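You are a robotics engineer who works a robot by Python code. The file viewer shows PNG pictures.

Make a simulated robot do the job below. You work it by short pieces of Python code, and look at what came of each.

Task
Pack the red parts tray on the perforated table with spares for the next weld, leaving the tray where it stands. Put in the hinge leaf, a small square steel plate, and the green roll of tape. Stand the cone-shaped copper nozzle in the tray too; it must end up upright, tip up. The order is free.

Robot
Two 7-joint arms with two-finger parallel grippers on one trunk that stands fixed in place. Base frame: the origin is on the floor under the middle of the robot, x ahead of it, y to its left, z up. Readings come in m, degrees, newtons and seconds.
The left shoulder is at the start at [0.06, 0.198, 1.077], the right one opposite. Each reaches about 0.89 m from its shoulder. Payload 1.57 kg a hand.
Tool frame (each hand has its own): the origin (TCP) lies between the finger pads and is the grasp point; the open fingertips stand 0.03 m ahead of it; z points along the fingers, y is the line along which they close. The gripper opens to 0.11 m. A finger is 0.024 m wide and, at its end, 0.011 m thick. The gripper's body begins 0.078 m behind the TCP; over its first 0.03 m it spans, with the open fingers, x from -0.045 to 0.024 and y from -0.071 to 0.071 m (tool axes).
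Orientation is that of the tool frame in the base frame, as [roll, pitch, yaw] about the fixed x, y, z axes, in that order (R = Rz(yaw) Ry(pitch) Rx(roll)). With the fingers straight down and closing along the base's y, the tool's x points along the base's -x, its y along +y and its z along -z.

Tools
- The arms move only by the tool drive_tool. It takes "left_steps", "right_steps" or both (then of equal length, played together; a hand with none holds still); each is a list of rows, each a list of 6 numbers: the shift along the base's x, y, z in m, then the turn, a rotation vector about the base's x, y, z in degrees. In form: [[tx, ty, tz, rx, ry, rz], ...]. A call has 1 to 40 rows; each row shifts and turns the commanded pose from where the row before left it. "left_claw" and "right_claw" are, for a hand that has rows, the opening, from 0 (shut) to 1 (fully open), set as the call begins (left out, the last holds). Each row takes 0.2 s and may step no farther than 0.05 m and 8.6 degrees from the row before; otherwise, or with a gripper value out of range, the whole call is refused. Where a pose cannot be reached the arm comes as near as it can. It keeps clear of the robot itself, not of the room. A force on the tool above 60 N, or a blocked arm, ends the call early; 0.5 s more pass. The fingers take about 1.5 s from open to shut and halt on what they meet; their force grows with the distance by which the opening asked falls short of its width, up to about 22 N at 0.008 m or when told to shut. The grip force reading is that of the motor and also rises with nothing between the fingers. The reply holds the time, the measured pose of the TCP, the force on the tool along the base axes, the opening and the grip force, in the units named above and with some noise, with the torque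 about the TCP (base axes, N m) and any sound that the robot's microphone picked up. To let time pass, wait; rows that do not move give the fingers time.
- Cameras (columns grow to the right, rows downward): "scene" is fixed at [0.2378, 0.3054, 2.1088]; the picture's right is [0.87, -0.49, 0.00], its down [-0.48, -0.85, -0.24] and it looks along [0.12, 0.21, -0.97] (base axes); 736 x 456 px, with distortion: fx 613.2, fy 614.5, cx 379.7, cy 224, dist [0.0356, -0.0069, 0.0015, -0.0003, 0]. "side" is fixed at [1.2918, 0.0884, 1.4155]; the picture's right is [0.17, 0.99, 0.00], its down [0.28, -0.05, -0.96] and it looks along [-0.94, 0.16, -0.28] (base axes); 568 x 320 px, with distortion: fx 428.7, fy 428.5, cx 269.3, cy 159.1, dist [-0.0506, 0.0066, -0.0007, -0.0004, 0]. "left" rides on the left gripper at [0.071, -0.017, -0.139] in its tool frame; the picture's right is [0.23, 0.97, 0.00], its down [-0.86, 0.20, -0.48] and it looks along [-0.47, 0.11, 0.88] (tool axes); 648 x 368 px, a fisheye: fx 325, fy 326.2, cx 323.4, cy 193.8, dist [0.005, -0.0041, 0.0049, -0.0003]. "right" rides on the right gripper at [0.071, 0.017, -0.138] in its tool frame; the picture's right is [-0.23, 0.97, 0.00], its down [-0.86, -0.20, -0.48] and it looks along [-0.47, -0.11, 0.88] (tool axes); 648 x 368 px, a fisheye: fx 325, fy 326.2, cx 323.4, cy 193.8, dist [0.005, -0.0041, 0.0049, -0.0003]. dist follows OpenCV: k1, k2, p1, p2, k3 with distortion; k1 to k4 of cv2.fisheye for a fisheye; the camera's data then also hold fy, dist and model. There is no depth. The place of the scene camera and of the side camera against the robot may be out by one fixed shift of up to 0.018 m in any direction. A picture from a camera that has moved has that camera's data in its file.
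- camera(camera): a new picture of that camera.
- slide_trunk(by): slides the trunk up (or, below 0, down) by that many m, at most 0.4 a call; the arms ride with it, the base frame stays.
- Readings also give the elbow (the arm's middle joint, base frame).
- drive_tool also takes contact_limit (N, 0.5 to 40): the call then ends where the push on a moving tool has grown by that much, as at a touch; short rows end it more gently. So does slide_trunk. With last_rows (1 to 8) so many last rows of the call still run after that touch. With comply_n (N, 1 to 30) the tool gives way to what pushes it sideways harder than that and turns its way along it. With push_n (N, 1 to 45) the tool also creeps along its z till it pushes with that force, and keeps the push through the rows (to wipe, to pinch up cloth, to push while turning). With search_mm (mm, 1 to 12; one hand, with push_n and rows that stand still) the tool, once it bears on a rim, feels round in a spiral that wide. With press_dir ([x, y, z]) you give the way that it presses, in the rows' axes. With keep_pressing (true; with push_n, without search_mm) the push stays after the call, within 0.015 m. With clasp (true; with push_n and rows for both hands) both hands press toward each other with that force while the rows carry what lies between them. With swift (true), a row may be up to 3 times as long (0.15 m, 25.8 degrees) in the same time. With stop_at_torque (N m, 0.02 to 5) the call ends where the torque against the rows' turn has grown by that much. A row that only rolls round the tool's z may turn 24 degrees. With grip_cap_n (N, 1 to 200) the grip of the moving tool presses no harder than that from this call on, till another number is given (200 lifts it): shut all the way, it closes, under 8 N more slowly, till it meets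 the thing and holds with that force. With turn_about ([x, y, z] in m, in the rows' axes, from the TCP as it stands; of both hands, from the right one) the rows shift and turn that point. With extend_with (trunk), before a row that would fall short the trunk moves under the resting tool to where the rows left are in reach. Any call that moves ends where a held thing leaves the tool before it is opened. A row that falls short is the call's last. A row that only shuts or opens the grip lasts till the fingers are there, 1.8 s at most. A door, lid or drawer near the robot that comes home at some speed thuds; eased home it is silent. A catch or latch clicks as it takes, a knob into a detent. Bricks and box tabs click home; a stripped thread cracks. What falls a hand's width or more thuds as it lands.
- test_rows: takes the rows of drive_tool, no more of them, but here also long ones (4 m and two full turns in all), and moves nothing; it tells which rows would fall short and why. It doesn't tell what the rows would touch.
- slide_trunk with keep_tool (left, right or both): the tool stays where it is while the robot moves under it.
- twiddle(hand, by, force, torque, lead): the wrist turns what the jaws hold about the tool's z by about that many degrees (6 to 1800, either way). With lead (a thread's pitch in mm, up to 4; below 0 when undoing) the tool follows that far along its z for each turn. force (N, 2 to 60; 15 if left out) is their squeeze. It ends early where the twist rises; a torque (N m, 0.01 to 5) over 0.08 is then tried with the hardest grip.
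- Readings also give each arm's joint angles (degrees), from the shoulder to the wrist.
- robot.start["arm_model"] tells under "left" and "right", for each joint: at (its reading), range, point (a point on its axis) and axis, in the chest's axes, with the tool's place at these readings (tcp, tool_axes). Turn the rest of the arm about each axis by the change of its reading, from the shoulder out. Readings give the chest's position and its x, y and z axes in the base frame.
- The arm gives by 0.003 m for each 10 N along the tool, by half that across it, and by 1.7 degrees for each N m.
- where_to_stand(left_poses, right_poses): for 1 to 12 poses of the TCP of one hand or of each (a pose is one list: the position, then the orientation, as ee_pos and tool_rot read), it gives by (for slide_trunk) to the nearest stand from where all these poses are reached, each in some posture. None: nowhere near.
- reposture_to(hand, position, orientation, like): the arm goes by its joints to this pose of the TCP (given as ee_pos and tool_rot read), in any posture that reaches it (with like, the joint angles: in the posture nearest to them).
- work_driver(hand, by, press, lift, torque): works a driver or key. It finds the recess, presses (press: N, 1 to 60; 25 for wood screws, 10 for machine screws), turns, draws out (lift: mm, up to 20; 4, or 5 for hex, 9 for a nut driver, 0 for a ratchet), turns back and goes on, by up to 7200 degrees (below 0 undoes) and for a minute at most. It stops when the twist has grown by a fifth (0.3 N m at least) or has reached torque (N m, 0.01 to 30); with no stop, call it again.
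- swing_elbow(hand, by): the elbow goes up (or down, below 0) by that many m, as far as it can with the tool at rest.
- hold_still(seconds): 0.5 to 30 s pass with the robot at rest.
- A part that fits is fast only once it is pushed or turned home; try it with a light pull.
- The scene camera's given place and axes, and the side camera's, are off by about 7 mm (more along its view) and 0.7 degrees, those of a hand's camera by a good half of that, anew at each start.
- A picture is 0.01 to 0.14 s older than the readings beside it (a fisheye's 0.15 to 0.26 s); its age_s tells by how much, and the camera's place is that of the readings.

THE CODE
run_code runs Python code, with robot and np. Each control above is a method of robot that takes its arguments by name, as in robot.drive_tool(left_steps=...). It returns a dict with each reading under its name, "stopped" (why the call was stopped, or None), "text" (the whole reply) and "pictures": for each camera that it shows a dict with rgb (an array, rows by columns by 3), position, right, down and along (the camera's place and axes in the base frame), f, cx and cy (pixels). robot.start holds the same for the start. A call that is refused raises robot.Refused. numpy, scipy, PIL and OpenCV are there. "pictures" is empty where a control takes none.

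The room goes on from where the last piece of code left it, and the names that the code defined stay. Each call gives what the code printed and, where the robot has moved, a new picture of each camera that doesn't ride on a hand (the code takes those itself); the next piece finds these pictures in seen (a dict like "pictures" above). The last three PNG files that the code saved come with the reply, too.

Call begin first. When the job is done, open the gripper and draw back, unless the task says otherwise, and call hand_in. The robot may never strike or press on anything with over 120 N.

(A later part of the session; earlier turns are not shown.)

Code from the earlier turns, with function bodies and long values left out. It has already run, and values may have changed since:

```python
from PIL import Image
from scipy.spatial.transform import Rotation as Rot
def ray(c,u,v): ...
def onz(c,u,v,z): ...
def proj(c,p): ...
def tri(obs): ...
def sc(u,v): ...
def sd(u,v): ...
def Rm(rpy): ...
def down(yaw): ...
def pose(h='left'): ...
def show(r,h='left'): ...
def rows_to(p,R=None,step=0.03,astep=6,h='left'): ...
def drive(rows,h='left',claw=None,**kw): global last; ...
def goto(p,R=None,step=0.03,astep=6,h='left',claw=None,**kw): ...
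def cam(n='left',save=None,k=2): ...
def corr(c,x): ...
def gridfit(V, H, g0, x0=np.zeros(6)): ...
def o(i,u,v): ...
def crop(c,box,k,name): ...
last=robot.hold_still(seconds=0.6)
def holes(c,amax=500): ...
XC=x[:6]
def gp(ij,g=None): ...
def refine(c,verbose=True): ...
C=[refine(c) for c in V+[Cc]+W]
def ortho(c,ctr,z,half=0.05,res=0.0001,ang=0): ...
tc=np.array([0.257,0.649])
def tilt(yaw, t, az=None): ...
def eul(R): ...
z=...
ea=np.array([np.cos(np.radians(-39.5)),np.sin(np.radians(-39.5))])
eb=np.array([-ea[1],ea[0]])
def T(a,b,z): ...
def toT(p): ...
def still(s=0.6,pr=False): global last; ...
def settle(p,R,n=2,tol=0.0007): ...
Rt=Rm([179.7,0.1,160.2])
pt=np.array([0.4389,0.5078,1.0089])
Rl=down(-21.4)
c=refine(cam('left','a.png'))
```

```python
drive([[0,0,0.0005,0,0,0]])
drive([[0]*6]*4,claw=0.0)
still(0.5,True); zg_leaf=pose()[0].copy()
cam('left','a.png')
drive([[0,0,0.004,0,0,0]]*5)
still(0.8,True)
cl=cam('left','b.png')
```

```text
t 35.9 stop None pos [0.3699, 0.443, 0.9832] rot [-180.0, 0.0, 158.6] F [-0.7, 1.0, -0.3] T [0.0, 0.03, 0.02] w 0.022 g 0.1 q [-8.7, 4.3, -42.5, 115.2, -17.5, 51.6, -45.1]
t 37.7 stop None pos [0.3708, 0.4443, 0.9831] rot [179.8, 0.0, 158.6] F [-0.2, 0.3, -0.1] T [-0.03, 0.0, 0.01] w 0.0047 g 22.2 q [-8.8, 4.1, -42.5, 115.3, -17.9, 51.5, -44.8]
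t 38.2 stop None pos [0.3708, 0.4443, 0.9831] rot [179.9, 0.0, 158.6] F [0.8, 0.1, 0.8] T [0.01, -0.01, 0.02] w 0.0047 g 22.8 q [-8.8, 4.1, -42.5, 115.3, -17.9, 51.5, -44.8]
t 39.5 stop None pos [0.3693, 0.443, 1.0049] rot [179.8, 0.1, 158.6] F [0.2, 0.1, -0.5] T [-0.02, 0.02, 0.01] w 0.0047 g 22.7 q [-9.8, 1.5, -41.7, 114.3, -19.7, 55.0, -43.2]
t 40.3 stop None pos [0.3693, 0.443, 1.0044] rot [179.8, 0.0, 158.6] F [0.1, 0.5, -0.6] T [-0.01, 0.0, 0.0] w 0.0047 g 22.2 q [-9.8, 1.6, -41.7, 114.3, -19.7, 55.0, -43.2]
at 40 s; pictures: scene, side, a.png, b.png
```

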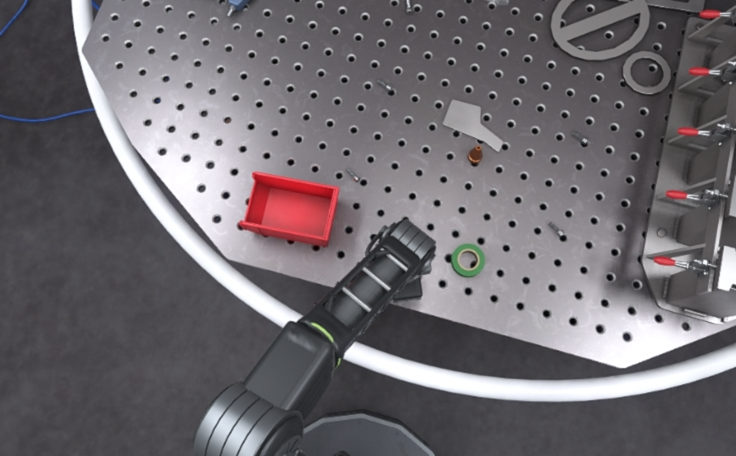

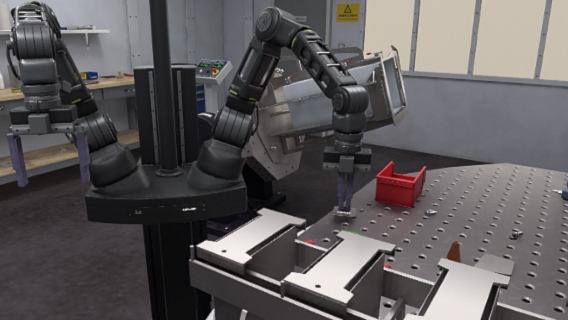

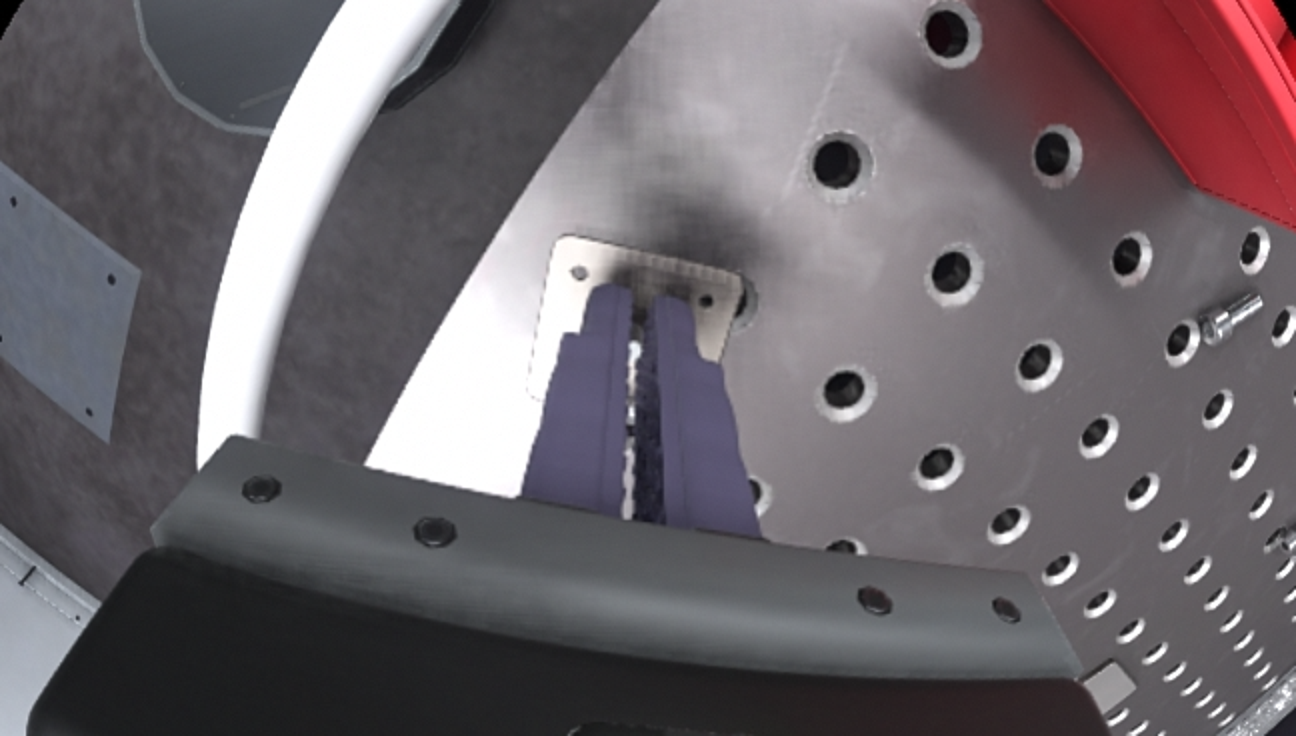

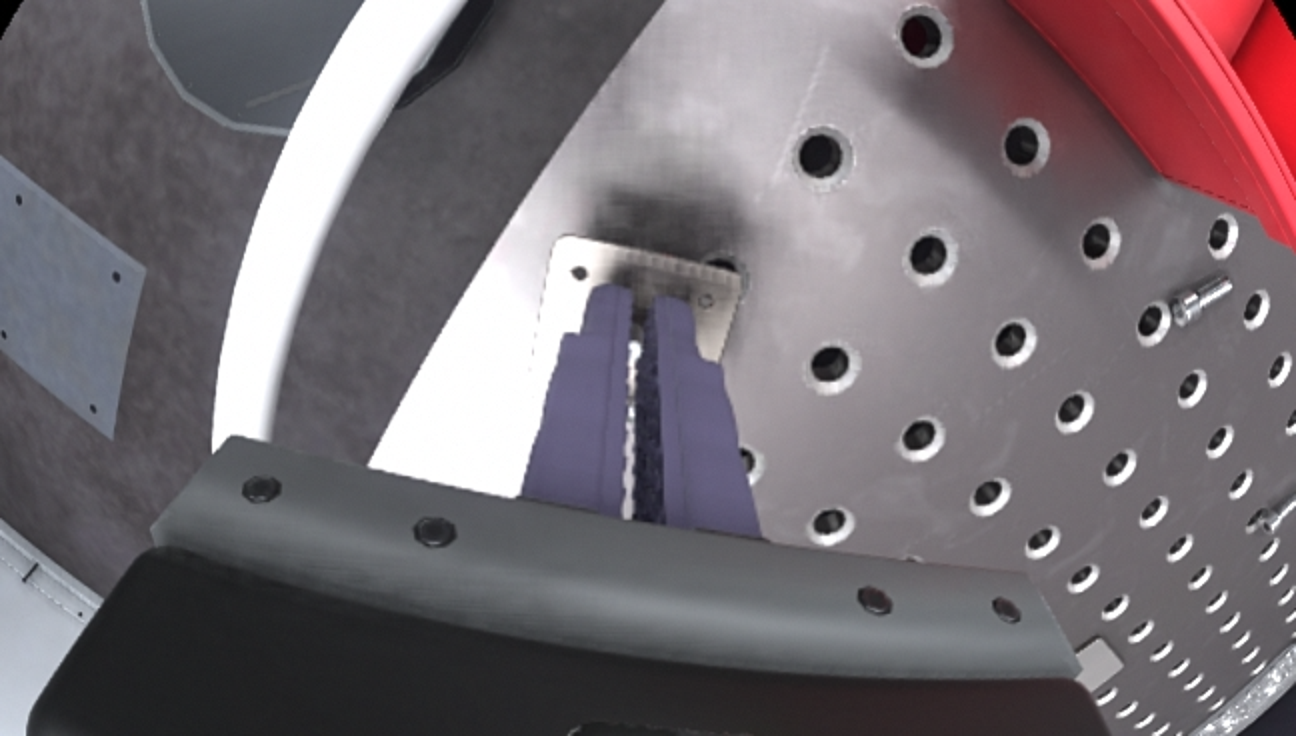

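```python
p0,_=pose()
goto([p0[0],p0[1],1.085],Rl,step=0.015)
Rt_=down(-39.5)
goto(T(0.028,-0.008,1.085),Rt_,step=0.015,astep=3)
still(0.7,True)
c=refine(cam('left','a.png'))
Image.fromarray(np.hstack([ortho(c,tc,1.0245,0.1,0.00025,-39.5),ortho(c,tc,0.954,0.1,0.00025,-39.5)])).save('b.png')
print(toT(pose()[0]))
```

```text
t 42.0 stop None pos [0.3705, 0.4432, 1.0855] rot [179.8, 0.0, 158.6] F [0.3, 0.1, -0.2] T [-0.02, -0.02, 0.0] w 0.0047 g 21.7 q [-12.4, -5.7, -37.1, 107.0, -23.2, 70.0, -39.6]
t 45.2 stop None pos [0.2738, 0.6257, 1.083] rot [180.0, 0.0, 141.0] F [0.1, 0.3, -1.2] T [0.03, -0.01, 0.0] w 0.0047 g 22.1 q [6.0, 6.5, -56.3, 87.2, -4.3, 71.3, -99.6]
t 45.9 stop None pos [0.2729, 0.6262, 1.0837] rot [180.0, -0.1, 141.0] F [-0.3, -1.4, -0.7] T [-0.02, 0.0, 0.01] w 0.0047 g 21.6 q [6.0, 6.6, -56.2, 87.2, -4.3, 71.3, -99.5]
refine n 10 [0.1437 0.0348 0.0941] [ 0.0005 -0.0005  0.0009] 0.20308003693574977
[ 0.0268 -0.0075  1.0837]
at 46 s; pictures: scene, side, a.png, b.png
```

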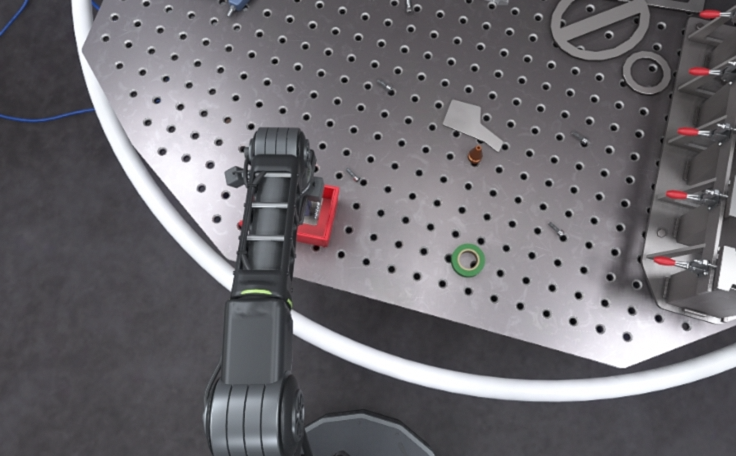

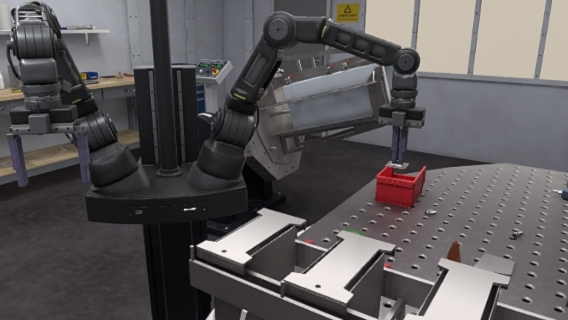

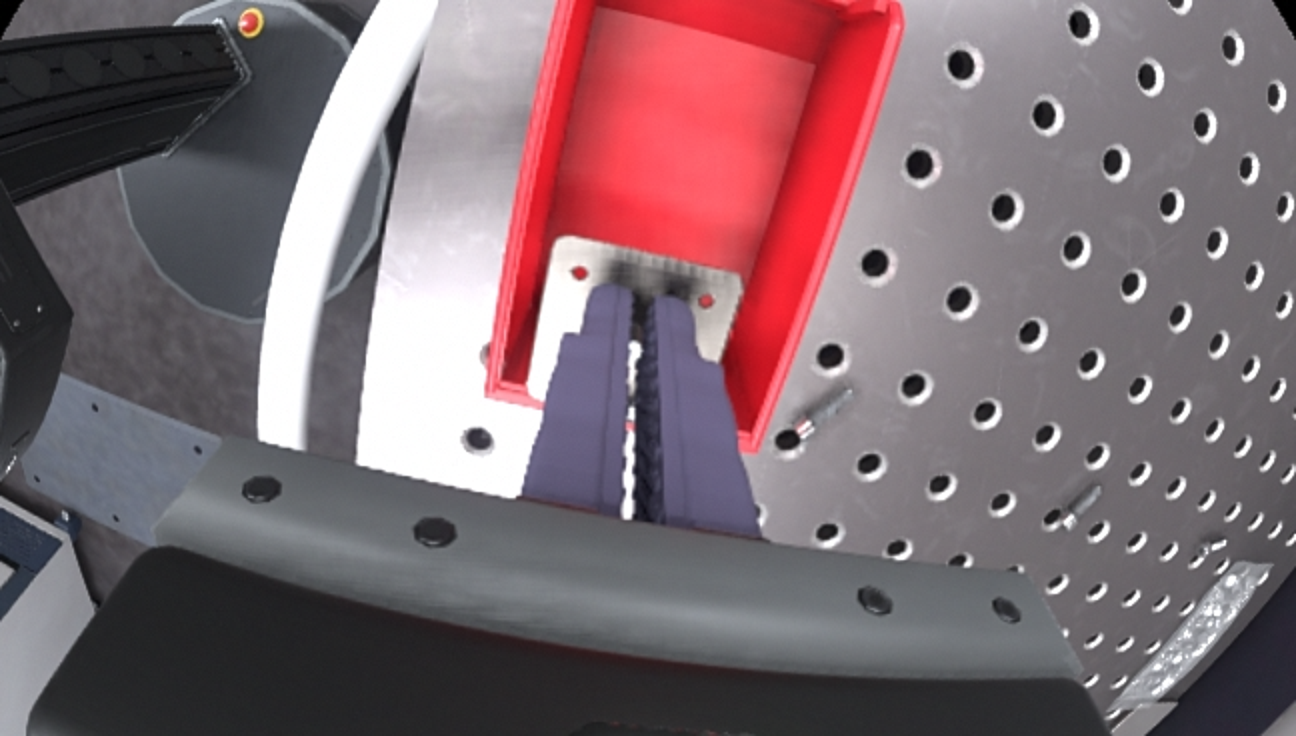

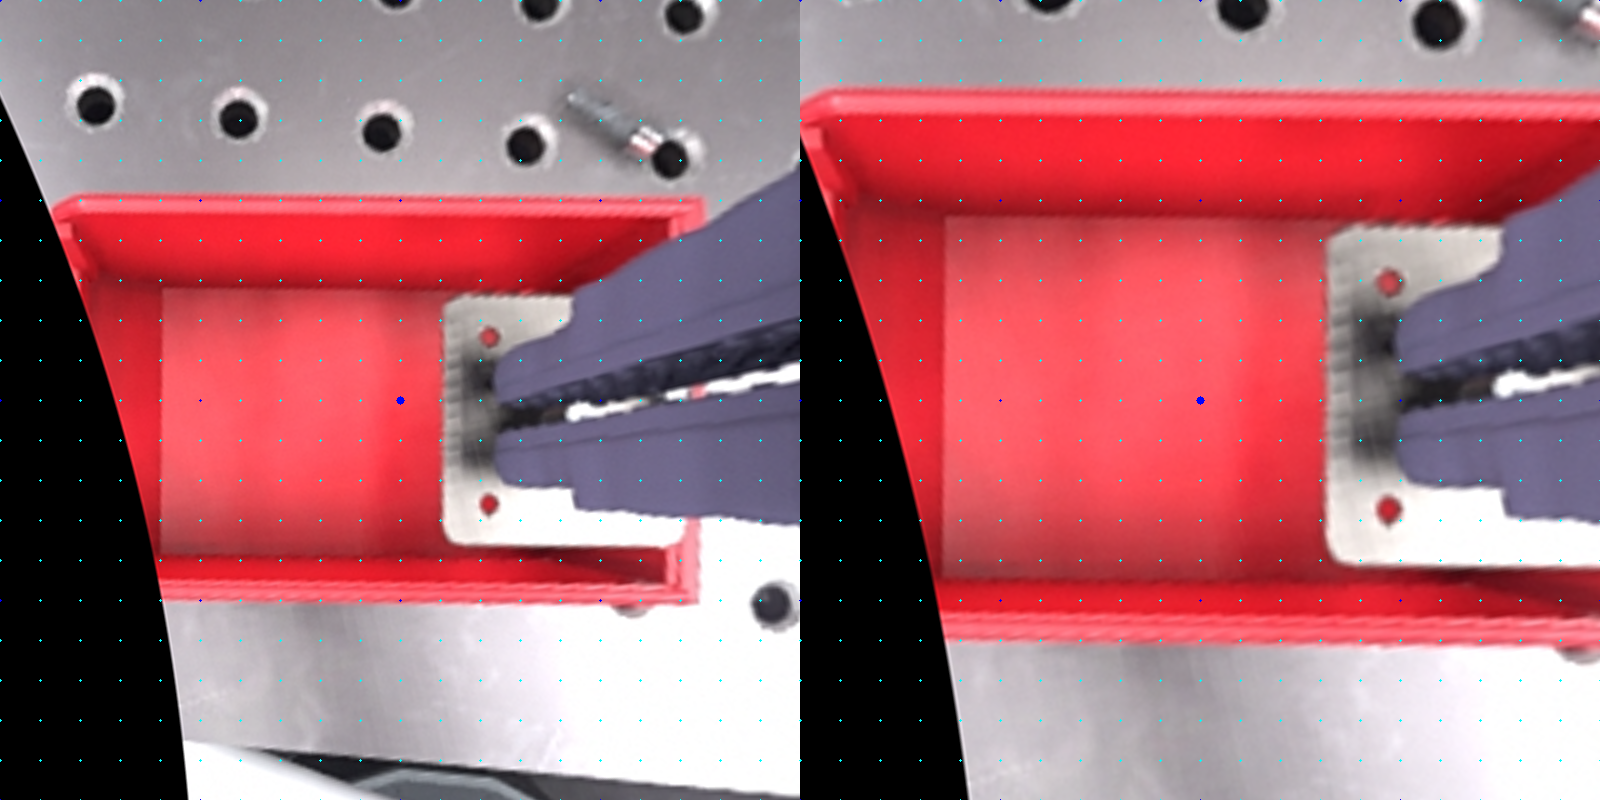

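```python
Rt_=down(-39.8)
r=goto(T(0.029,-0.009,1.0),Rt_,step=0.005,contact_limit=3)
print(toT(pose()[0]))
if not r['stopped']:
    r=goto(T(0.0355,-0.0155,0.995),Rt_,step=0.002,contact_limit=2.5)
    print(toT(pose()[0]))
still(0.6,True)
c=refine(cam('left','a.png'))
z=pose()[0][2]-0.031
Image.fromarray(ortho(c,tc,z,0.1,0.0002,-39.5)).save('b.png')
```

```text
t 49.8 stop None pos [0.2734, 0.6226, 0.9999] rot [-180.0, 0.0, 139.9] F [0.5, -0.8, -0.4] T [-0.02, -0.02, 0.02] w 0.0047 g 22.1 q [9.7, 14.2, -57.9, 95.1, 4.2, 58.9, -106.4]
[ 0.0294 -0.0099  0.9999]
t 51.2 stop None pos [0.2748, 0.6154, 0.9946] rot [179.9, 0.0, 139.9] F [-0.1, -0.8, -0.4] T [0.0, -0.01, 0.04] w 0.0047 g 22.0 q [8.4, 13.4, -58.0, 97.3, 3.1, 57.2, -105.1]
[ 0.0351 -0.0146  0.9946]
t 51.8 stop None pos [0.2747, 0.6154, 0.9947] rot [179.9, 0.0, 139.9] F [0.8, 0.0, 0.1] T [-0.01, 0.0, 0.0] w 0.0047 g 21.9 q [8.5, 13.4, -58.0, 97.3, 3.1, 57.3, -105.1]
Traceback (most recent call last):
  File "code18", line 9, in <module>
    c=refine(cam('left','a.png'))
  File "code12", line 27, in refine
    p=np.array([onz(c,u,v,G[2]) for u,v in h]);f=(p[:,:2]-G[:2])@np.linalg.inv(M);ij=np.round(f)
                                                  ~^^^^^^
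IndexError: too many indices for array: array is 1-dimensional, but 2 were indexed
at 52 s; pictures: scene, side, a.png
```

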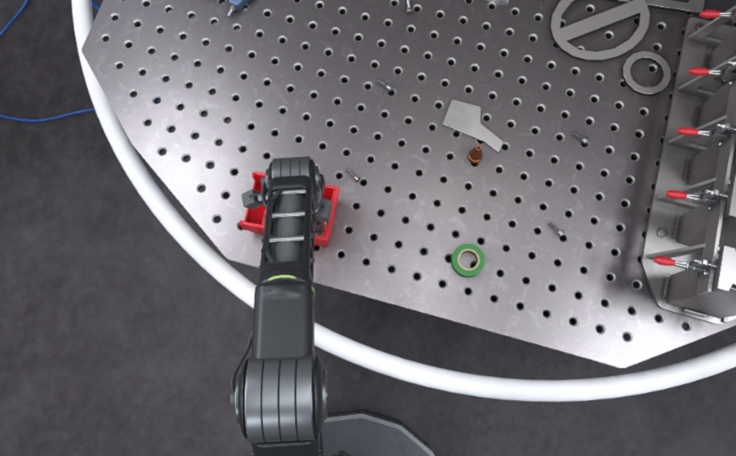

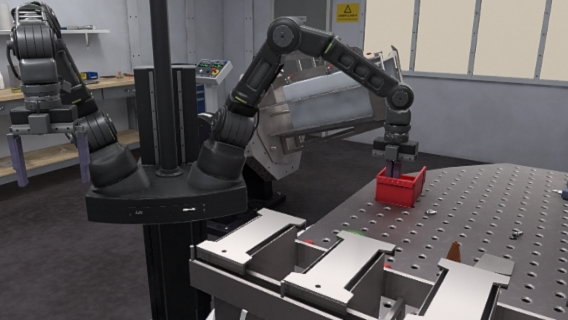

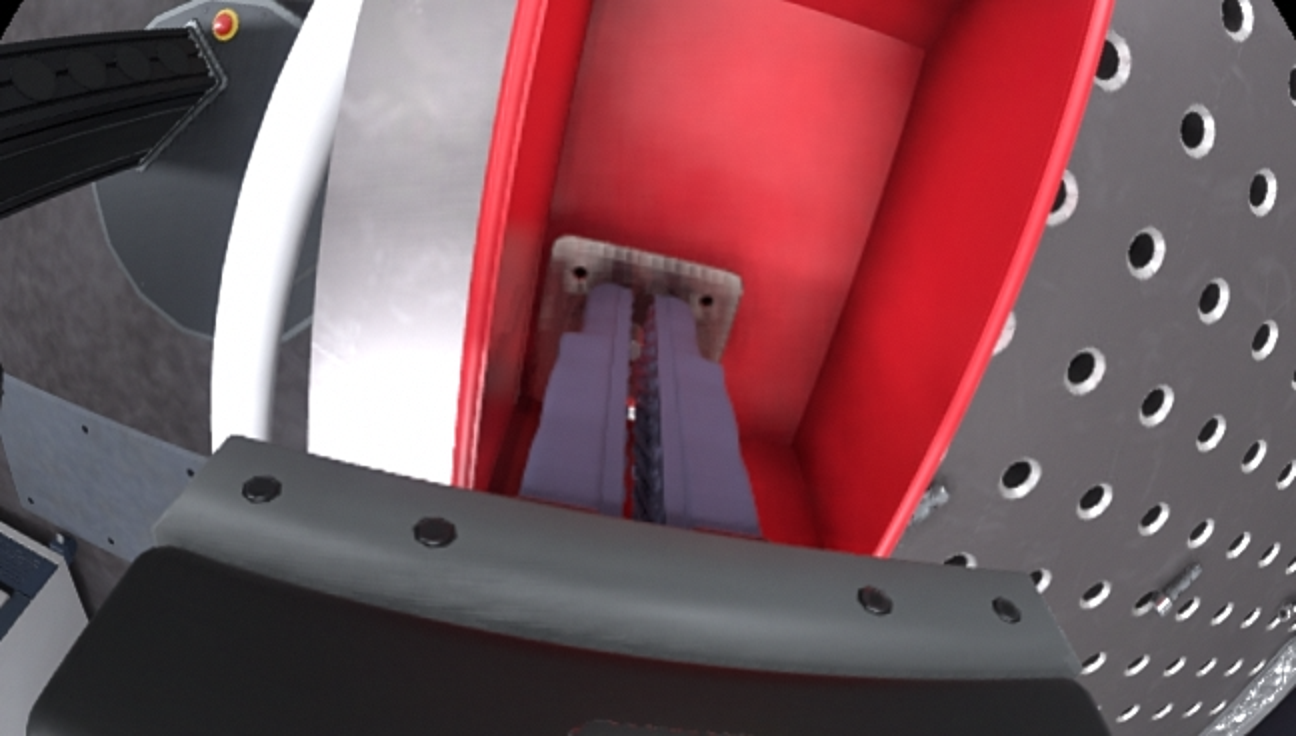

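```python
_refine=refine
def refine(c,verbose=False):
    try: return _refine(c,verbose)
    except Exception as e: return corr(c,XC)
d=-0.001*eb
drive([[d[0],d[1],0,0,0,0]])
r=drive([[0,0,-0.001,0,0,0]]*14,contact_limit=2.5)
still(0.6,True);print(toT(pose()[0]))
c=refine(cam('left','a.png'))
Image.fromarray(ortho(c,tc,0.955,0.1,0.0002,-39.5)).save('b.png')
```

```text
t 52.3 stop None pos [0.2725, 0.6142, 0.9947] rot [179.9, 0.0, 139.9] F [0.2, 0.3, -1.4] T [0.0, 0.0, 0.01] w 0.0047 g 22.1 q [8.2, 13.1, -58.1, 97.4, 2.8, 57.3, -105.0]
t 55.0 stop stopped in row 11 (left hand): the force on the tool changed by as much as was asked; the commanded pose now lies on the row's line, as far along as the tool got pos [0.2737, 0.6128, 0.9866] rot [179.9, 0.1, 139.9] F [0.1, -0.4, -0.7] T [-0.01, -0.03, 0.01] w 0.0047 g 22.1 q [9.2, 14.0, -57.5, 98.0, 3.8, 56.1, -105.7]
t 55.6 stop None pos [0.2736, 0.6129, 0.9866] rot [179.9, 0.1, 139.9] F [0.7, -1.0, -0.3] T [0.01, -0.07, 0.02] w 0.0047 g 21.8 q [9.2, 14.1, -57.5, 98.0, 3.8, 56.1, -105.7]
[ 0.0358 -0.0173  0.9866]
at 56 s; pictures: scene, side, a.png, b.png
```

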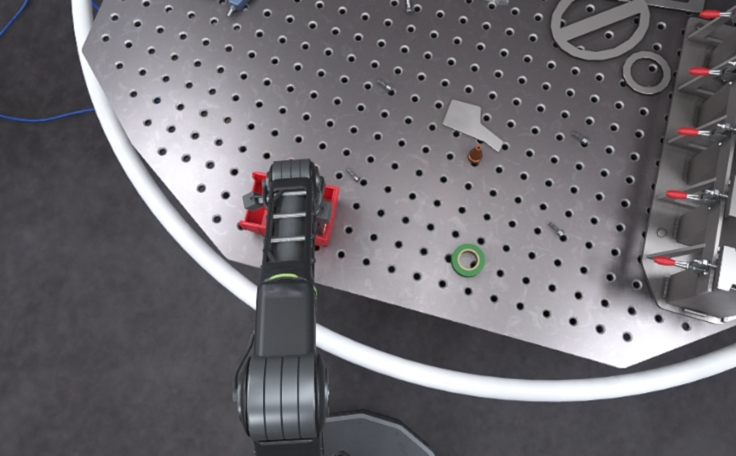

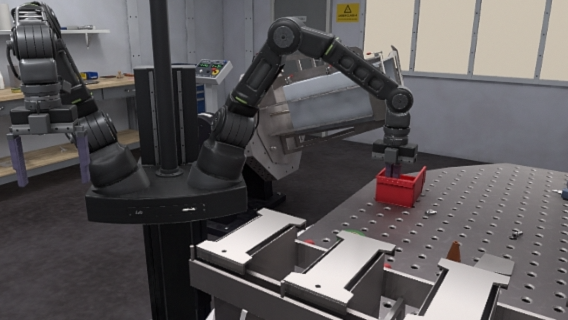

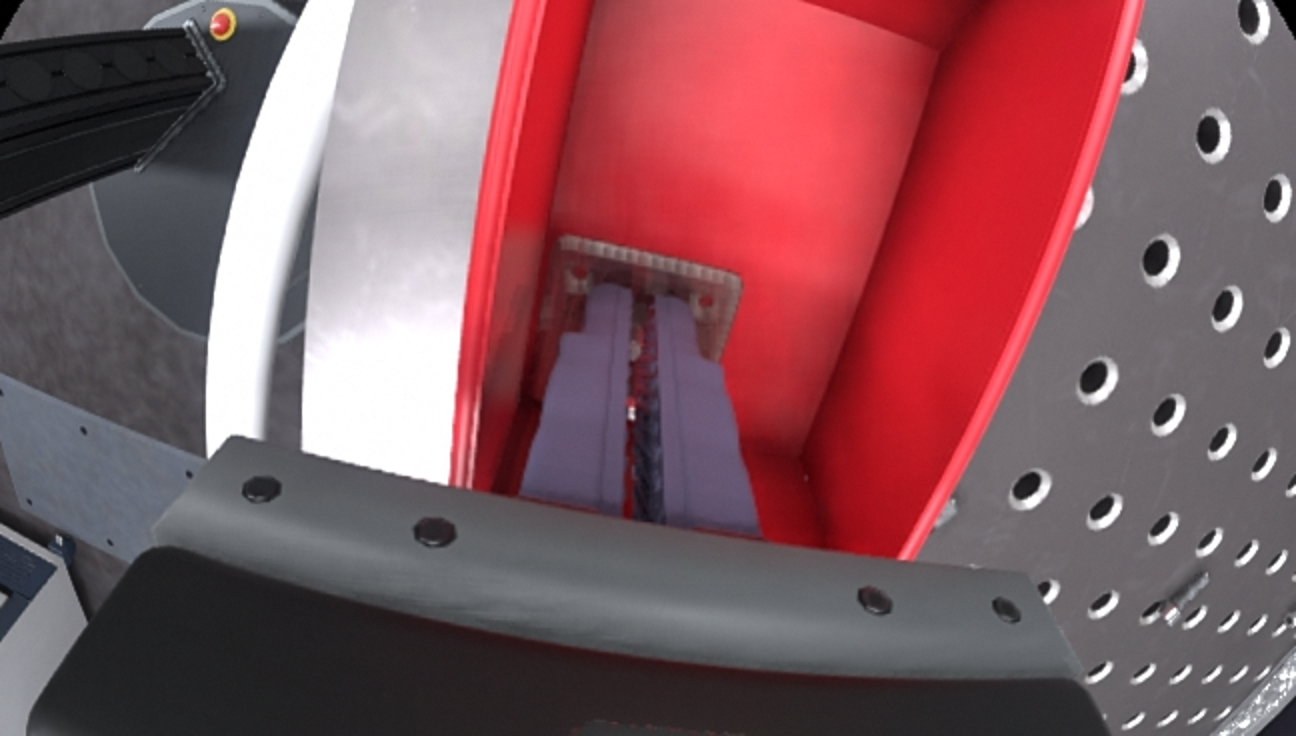

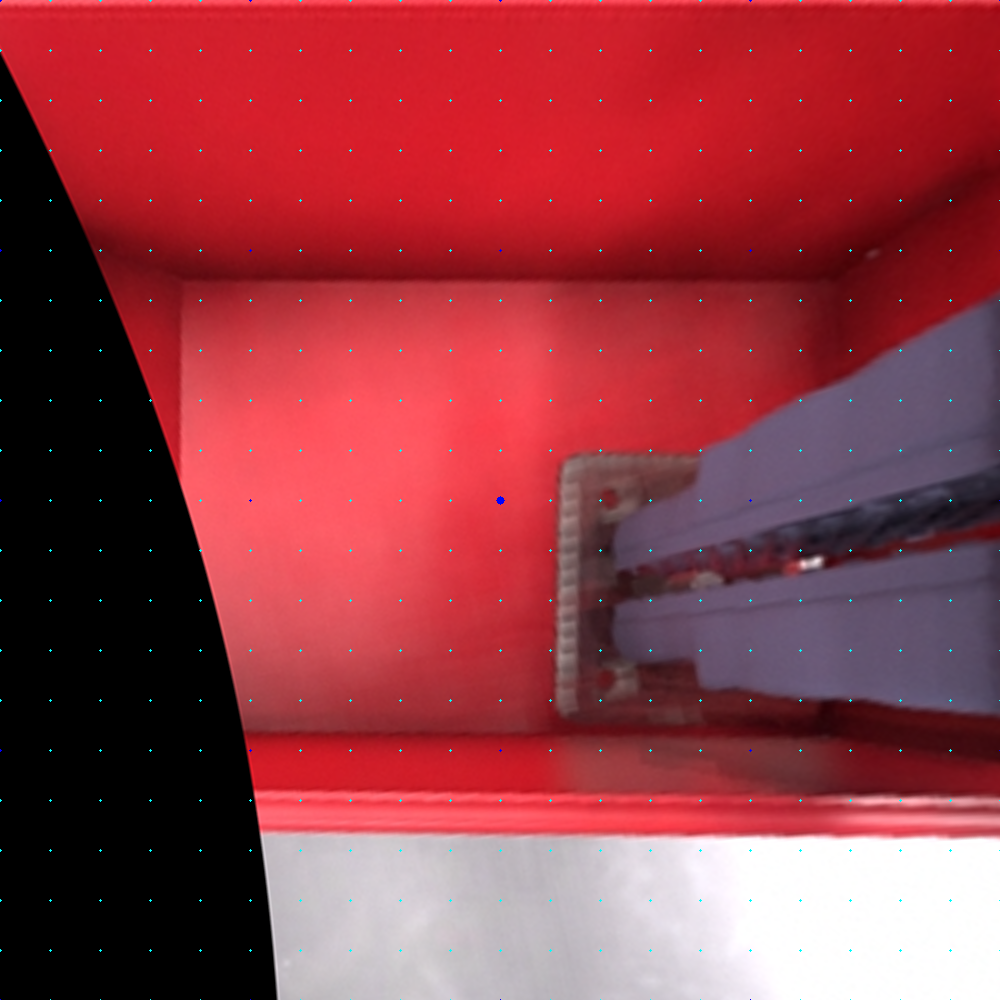

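```python
d=-0.0007*eb
drive([[d[0],d[1],-0.0002,0,0,0]]*2,contact_limit=2.5)
print(toT(pose()[0]))
drive([[0]*6]*3,claw=0.013/0.11)
drive([[0,0,0.004,0,0,0]]*4)
goto(T(0.03,-0.01,1.085),Rt_,step=0.015)
goto(T(0.06,0.0,1.095),Rt_,step=0.015,claw=0.7)
still(0.8)
c=refine(cam('left','a.png'),True)
Image.fromarray(ortho(c,tc,0.955,0.1,0.0002,-39.5)).save('b.png')
```

```text
t 56.1 stop None pos [0.2726, 0.6131, 0.987] rot [179.9, 0.1, 139.9] F [1.2, 0.2, -0.1] T [-0.03, -0.06, 0.01] w 0.0047 g 21.9 q [9.1, 13.8, -57.6, 98.2, 3.6, 56.0, -105.6]
[ 0.0349 -0.0178  0.987 ]
t 57.1 stop None pos [0.2737, 0.6123, 0.9862] rot [-180.0, 0.0, 139.9] F [0.7, -0.4, -0.3] T [0.01, -0.01, -0.02] w 0.0129 g 0.0 q [9.3, 14.1, -57.5, 98.2, 3.8, 56.0, -105.7]
t 58.4 stop None pos [0.2727, 0.6128, 1.0025] rot [-180.0, 0.1, 139.9] F [-0.1, -0.7, 0.5] T [0.0, 0.02, 0.01] w 0.0129 g 0.1 q [7.5, 12.0, -58.0, 97.3, 1.5, 58.2, -103.9]
t 59.9 stop None pos [0.2716, 0.6218, 1.0858] rot [-179.9, -0.1, 140.6] F [0.3, 0.0, -0.2] T [0.01, 0.04, 0.01] w 0.0129 g 0.1 q [3.7, 5.8, -57.9, 87.8, -5.0, 71.5, -99.4]
t 61.1 stop None pos [0.3064, 0.6114, 1.0937] rot [-179.7, -0.1, 140.1] F [0.6, -0.4, -0.8] T [0.06, 0.04, -0.02] w 0.0771 g 0.1 q [2.5, 8.8, -56.0, 84.5, -3.8, 73.8, -96.5]
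refine n 10 [0.1151 0.0973 0.1564] [ 0.0011 -0.0002  0.0005] 0.2268141825620998
at 62 s; pictures: scene, side, a.png, b.png
```

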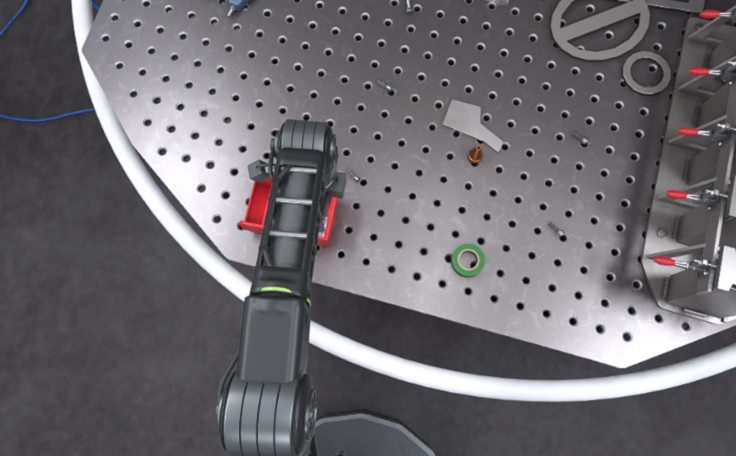

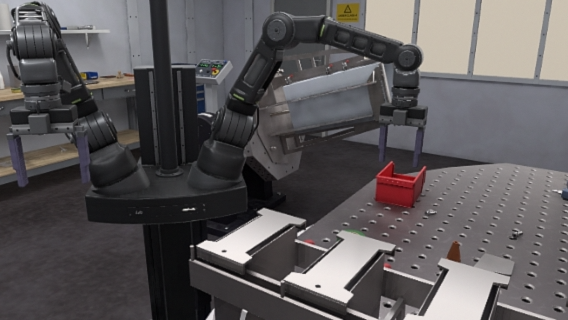

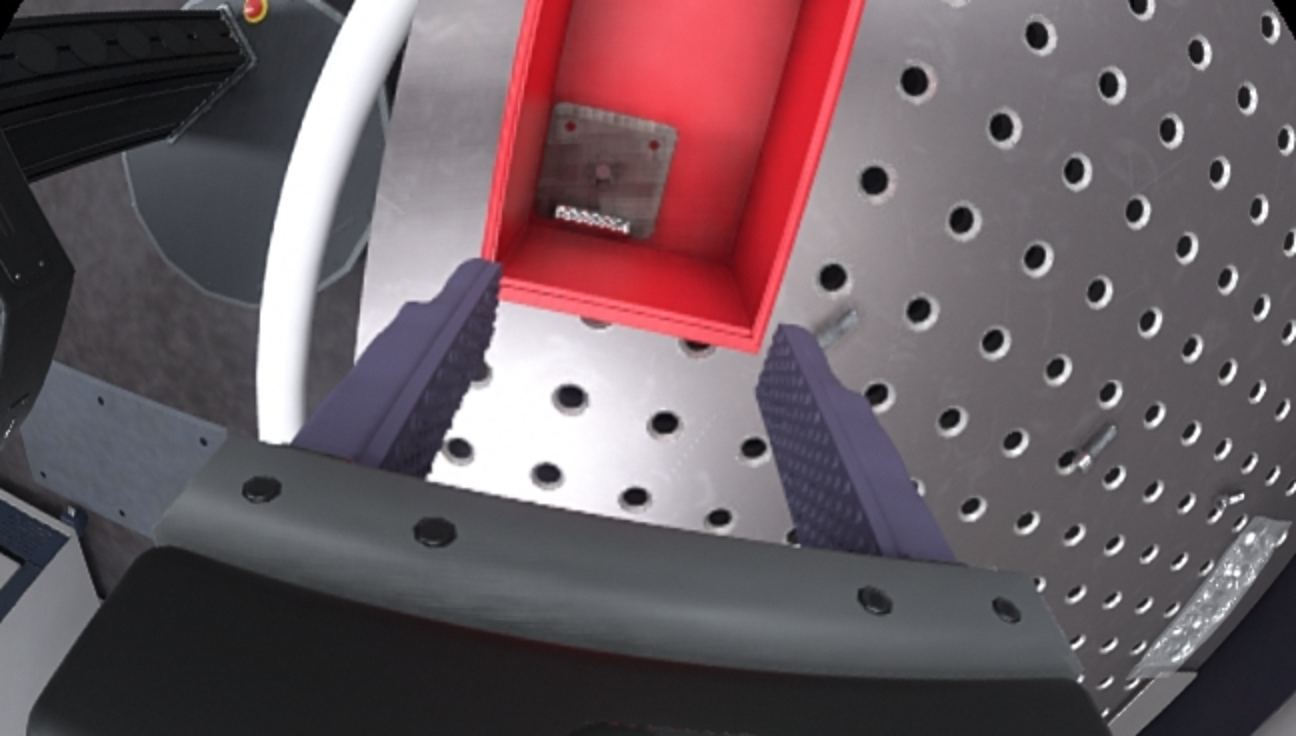

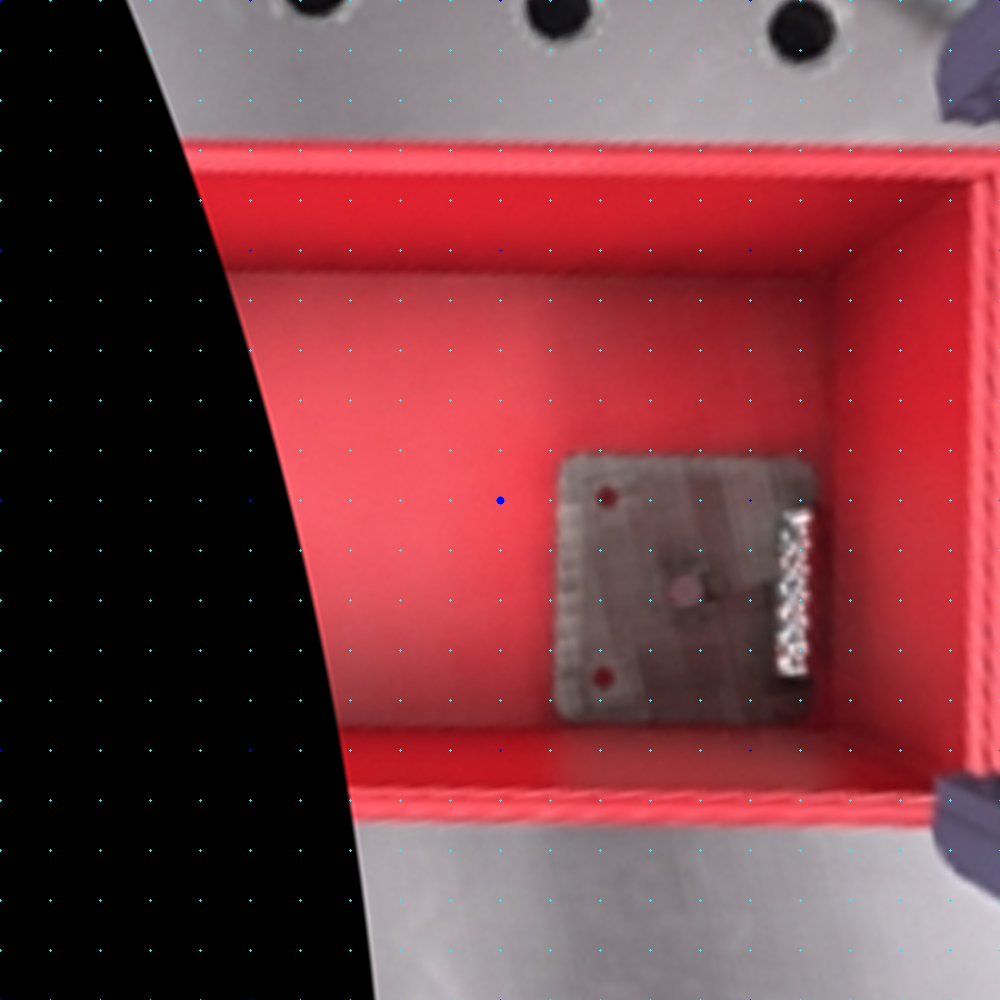

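```python
Rp=down(-20);ty=Rp.apply([0,1,0])
tape=np.array([0.4999,0.4147,0])
g=tape+0.0215*ty
goto([0.40,0.50,1.085],down(-30),step=0.025)
goto([g[0],g[1],1.03],Rp,step=0.02)
still(0.8,True)
c=refine(cam('left','a.png'),True)
Image.fromarray(ortho(c,tape,0.968,0.05,0.00015)).save('b.png')
```

```text
t 63.7 stop None pos [0.3998, 0.4988, 1.0855] rot [179.8, 0.3, 149.7] F [-0.4, 0.4, 0.5] T [0.04, 0.02, 0.0] w 0.0771 g 0.1 q [-12.4, 6.9, -48.7, 93.0, -11.5, 70.6, -63.1]
t 65.6 stop None pos [0.5063, 0.4362, 1.03] rot [-179.9, -0.4, 160.1] F [-0.1, -0.7, -0.6] T [-0.02, 0.02, 0.02] w 0.0771 g 0.0 q [-12.5, 27.7, -46.5, 83.8, 2.2, 66.6, -49.6]
t 66.4 stop None pos [0.5072, 0.437, 1.0307] rot [-179.8, -0.4, 159.9] F [0.3, 0.8, -0.3] T [0.0, 0.0, 0.0] w 0.0771 g 0.0 q [-12.5, 27.7, -46.5, 83.7, 2.2, 66.6, -49.6]
refine n 13 [ 0.1082  0.1557 -0.1008] [-0.0002  0.0004 -0.0001] 0.6219457634043107
at 66 s; pictures: scene, side, a.png, b.png
```

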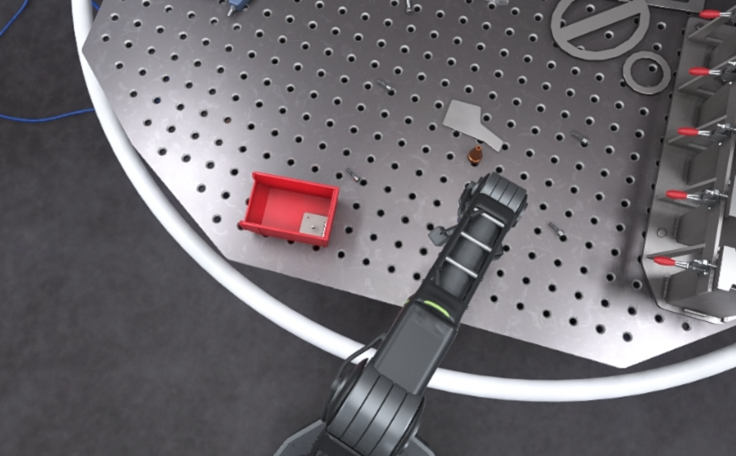

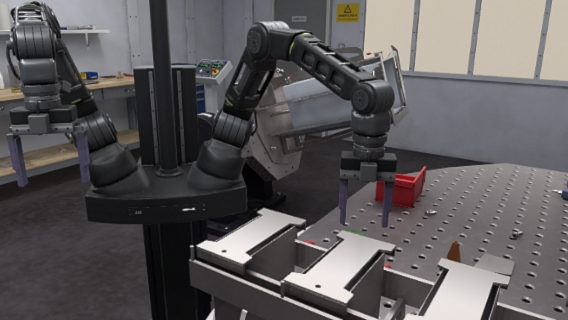

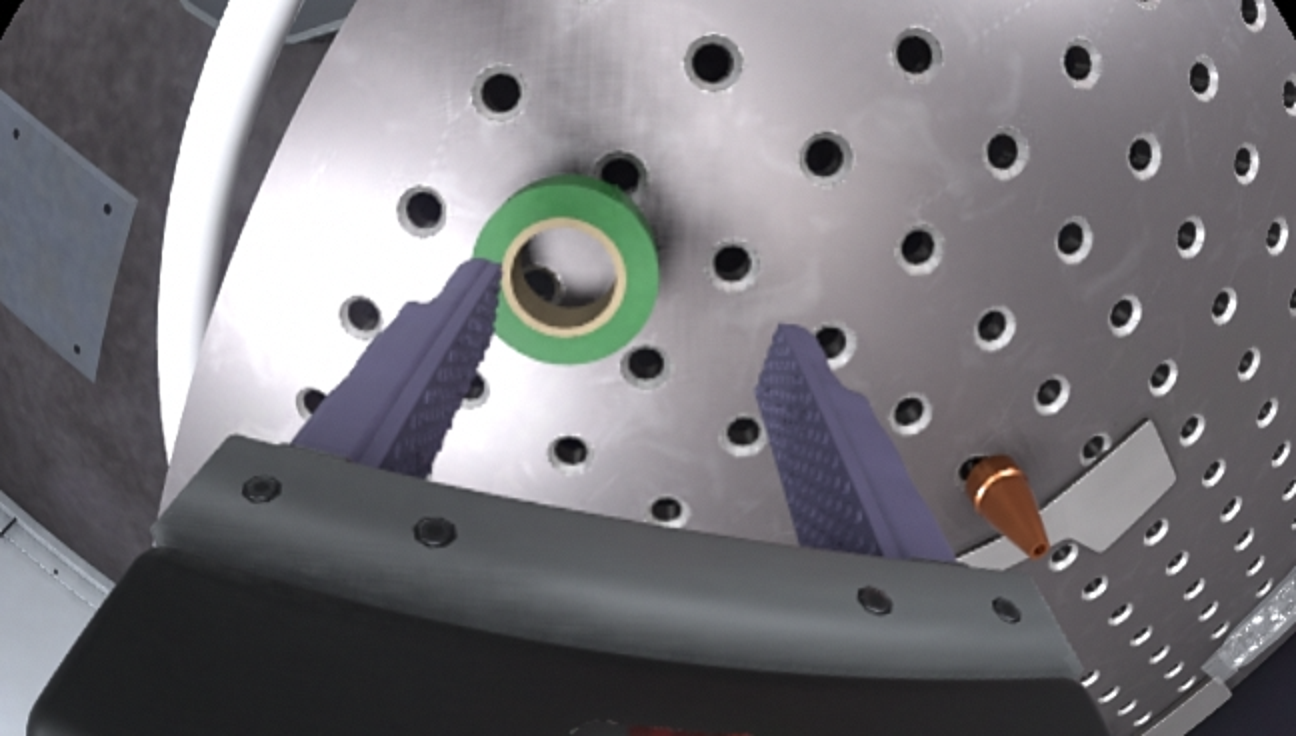

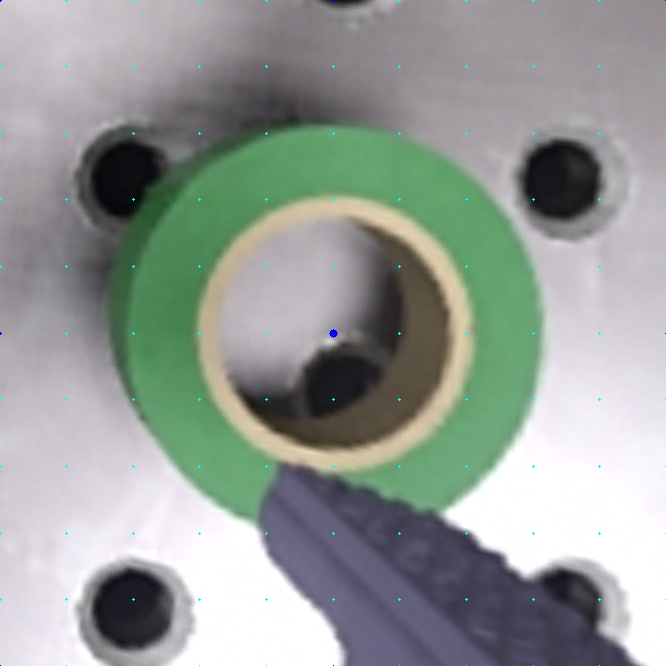

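```python
CN=[c]
g=np.array([0.5002,0.4147,0])+0.0215*ty
drive([[0]*6]*4,claw=0.029/0.11)
goto([g[0],g[1],1.006],Rp,step=0.006)
settle([g[0],g[1],1.004],Rp,n=2)
r=goto([g[0],g[1],0.986],Rp,step=0.002,contact_limit=2.5)
still(0.6,True)
print(g)
c=refine(cam('left','a.png'),True)
```

```text
t 68.8 stop None pos [0.5068, 0.437, 1.0311] rot [179.7, -0.4, 160.3] F [0.3, -0.8, 1.0] T [-0.01, -0.02, -0.02] w 0.0285 g 0.1 q [-12.8, 27.6, -46.7, 83.9, 1.9, 66.3, -49.0]
t 70.2 stop None pos [0.5082, 0.4328, 1.0051] rot [179.9, -0.1, 159.8] F [0.3, 0.7, 0.5] T [-0.03, -0.01, 0.01] w 0.0285 g 0.1 q [-11.5, 28.8, -45.6, 86.4, 2.8, 62.5, -49.7]
t 70.7 stop None pos [0.5071, 0.4344, 1.0042] rot [-179.6, 0.2, 160.3] F [-0.2, 0.0, -0.2] T [-0.02, 0.03, 0.01] w 0.0285 g 0.0 q [-10.8, 28.9, -45.4, 86.2, 3.4, 62.7, -50.0]
t 71.5 stop None pos [0.5066, 0.4357, 1.0037] rot [179.8, 0.2, 159.8] F [-0.1, 0.2, 0.3] T [-0.01, -0.04, 0.01] w 0.0285 g 0.0 q [-10.9, 28.8, -45.4, 86.4, 3.1, 62.1, -50.3]
t 73.8 stop None pos [0.508, 0.4363, 0.9852] rot [179.8, 0.2, 159.8] F [-0.2, 0.2, 0.0] T [0.01, 0.01, -0.04] w 0.0285 g 0.0 q [-9.6, 30.1, -44.6, 87.4, 3.9, 59.8, -50.9]
t 74.4 stop None pos [0.508, 0.4362, 0.9855] rot [179.8, 0.2, 159.8] F [0.6, -1.1, 0.1] T [-0.01, -0.04, -0.02] w 0.0285 g 0.1 q [-9.7, 30.1, -44.7, 87.4, 3.8, 59.9, -50.8]
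[0.5076 0.4349 0.    ]
refine n 8 [ 0.0036  0.0752 -0.0341] [0.0002 0.0008 0.001 ] 0.5730376123736501
at 74 s; pictures: scene, side, a.png
```

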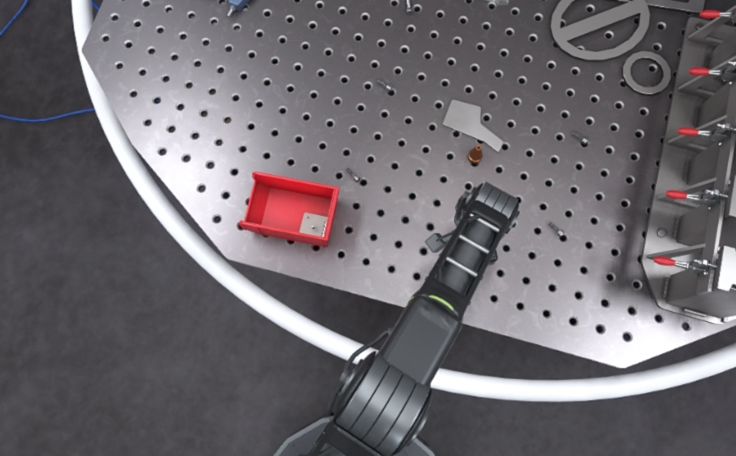

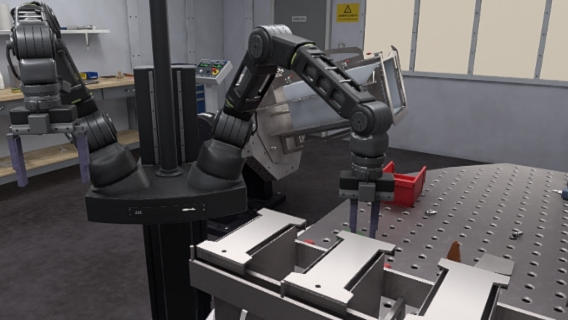

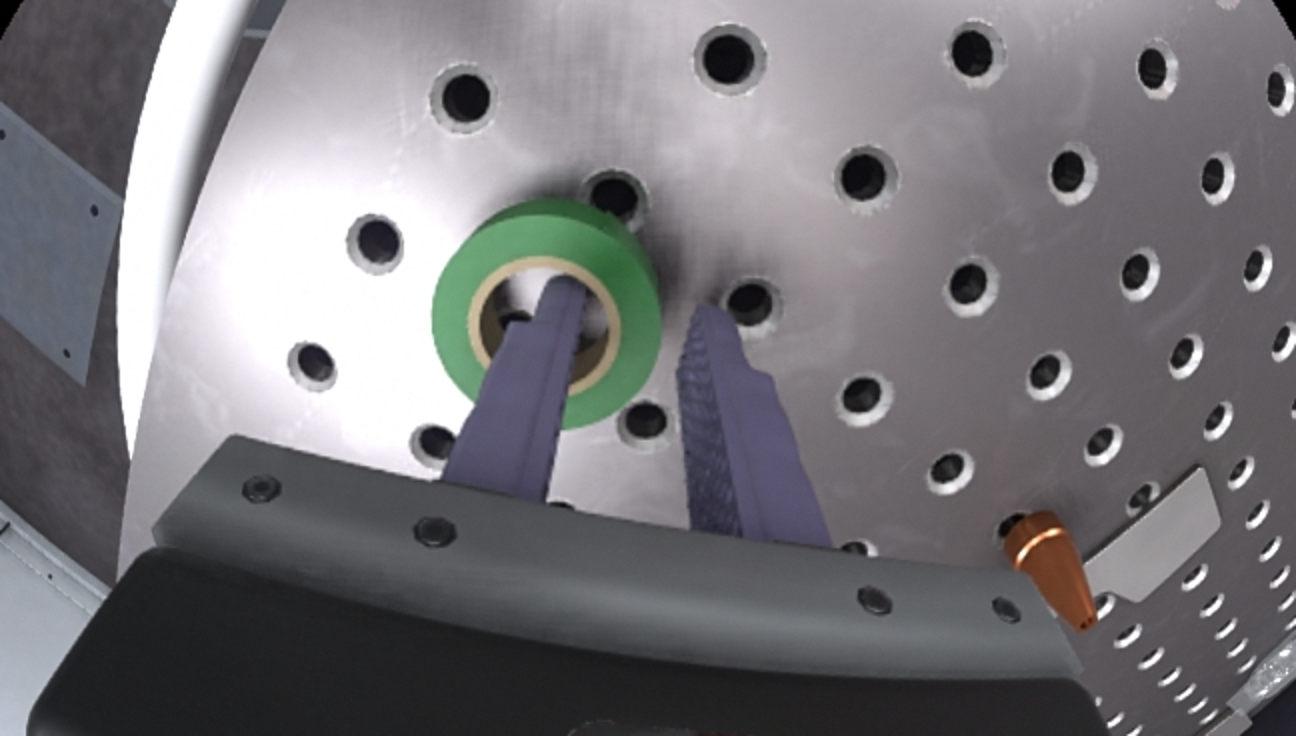

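```python
CN.append(c)
drive([[0]*6]*4,claw=0.0)
still(0.5,True); zg_tape=pose()[0].copy()
drive([[0,0,0.005,0,0,0]]*5)
still(0.8,True)
c=refine(cam('left','a.png'),True)
p0,_=pose()
Image.fromarray(ortho(c,p0,0.968+p0[2]-zg_tape[2],0.06,0.00015,-20)).save('b.png')
```

```text
t 76.0 stop None pos [0.5078, 0.4362, 0.9856] rot [179.9, -0.4, 159.8] F [-0.5, -0.2, -0.3] T [-0.02, -0.02, 0.01] w 0.0165 g 22.4 q [-9.8, 30.4, -44.7, 87.0, 3.6, 60.3, -50.5]
t 76.5 stop None pos [0.5079, 0.4361, 0.9856] rot [179.9, -0.4, 159.8] F [0.0, 0.3, -0.6] T [0.0, -0.02, -0.02] w 0.0165 g 22.2 q [-9.8, 30.4, -44.7, 87.0, 3.6, 60.3, -50.5]
t 77.8 stop None pos [0.5088, 0.4349, 1.0116] rot [179.9, -0.4, 159.8] F [-0.5, -0.1, -0.6] T [-0.03, -0.01, 0.01] w 0.0165 g 22.2 q [-11.2, 28.7, -45.2, 85.2, 2.3, 63.8, -49.5]
t 78.6 stop None pos [0.5093, 0.4347, 1.0116] rot [179.9, -0.4, 159.8] F [0.1, -0.8, -0.5] T [0.02, 0.01, 0.0] w 0.0165 g 21.8 q [-11.2, 28.7, -45.2, 85.2, 2.3, 63.8, -49.5]
refine n 12 [0.0565 0.1401 0.0302] [ 0.0002  0.0006 -0.    ] 0.21923545142379253
at 79 s; pictures: scene, side, a.png, b.png
```

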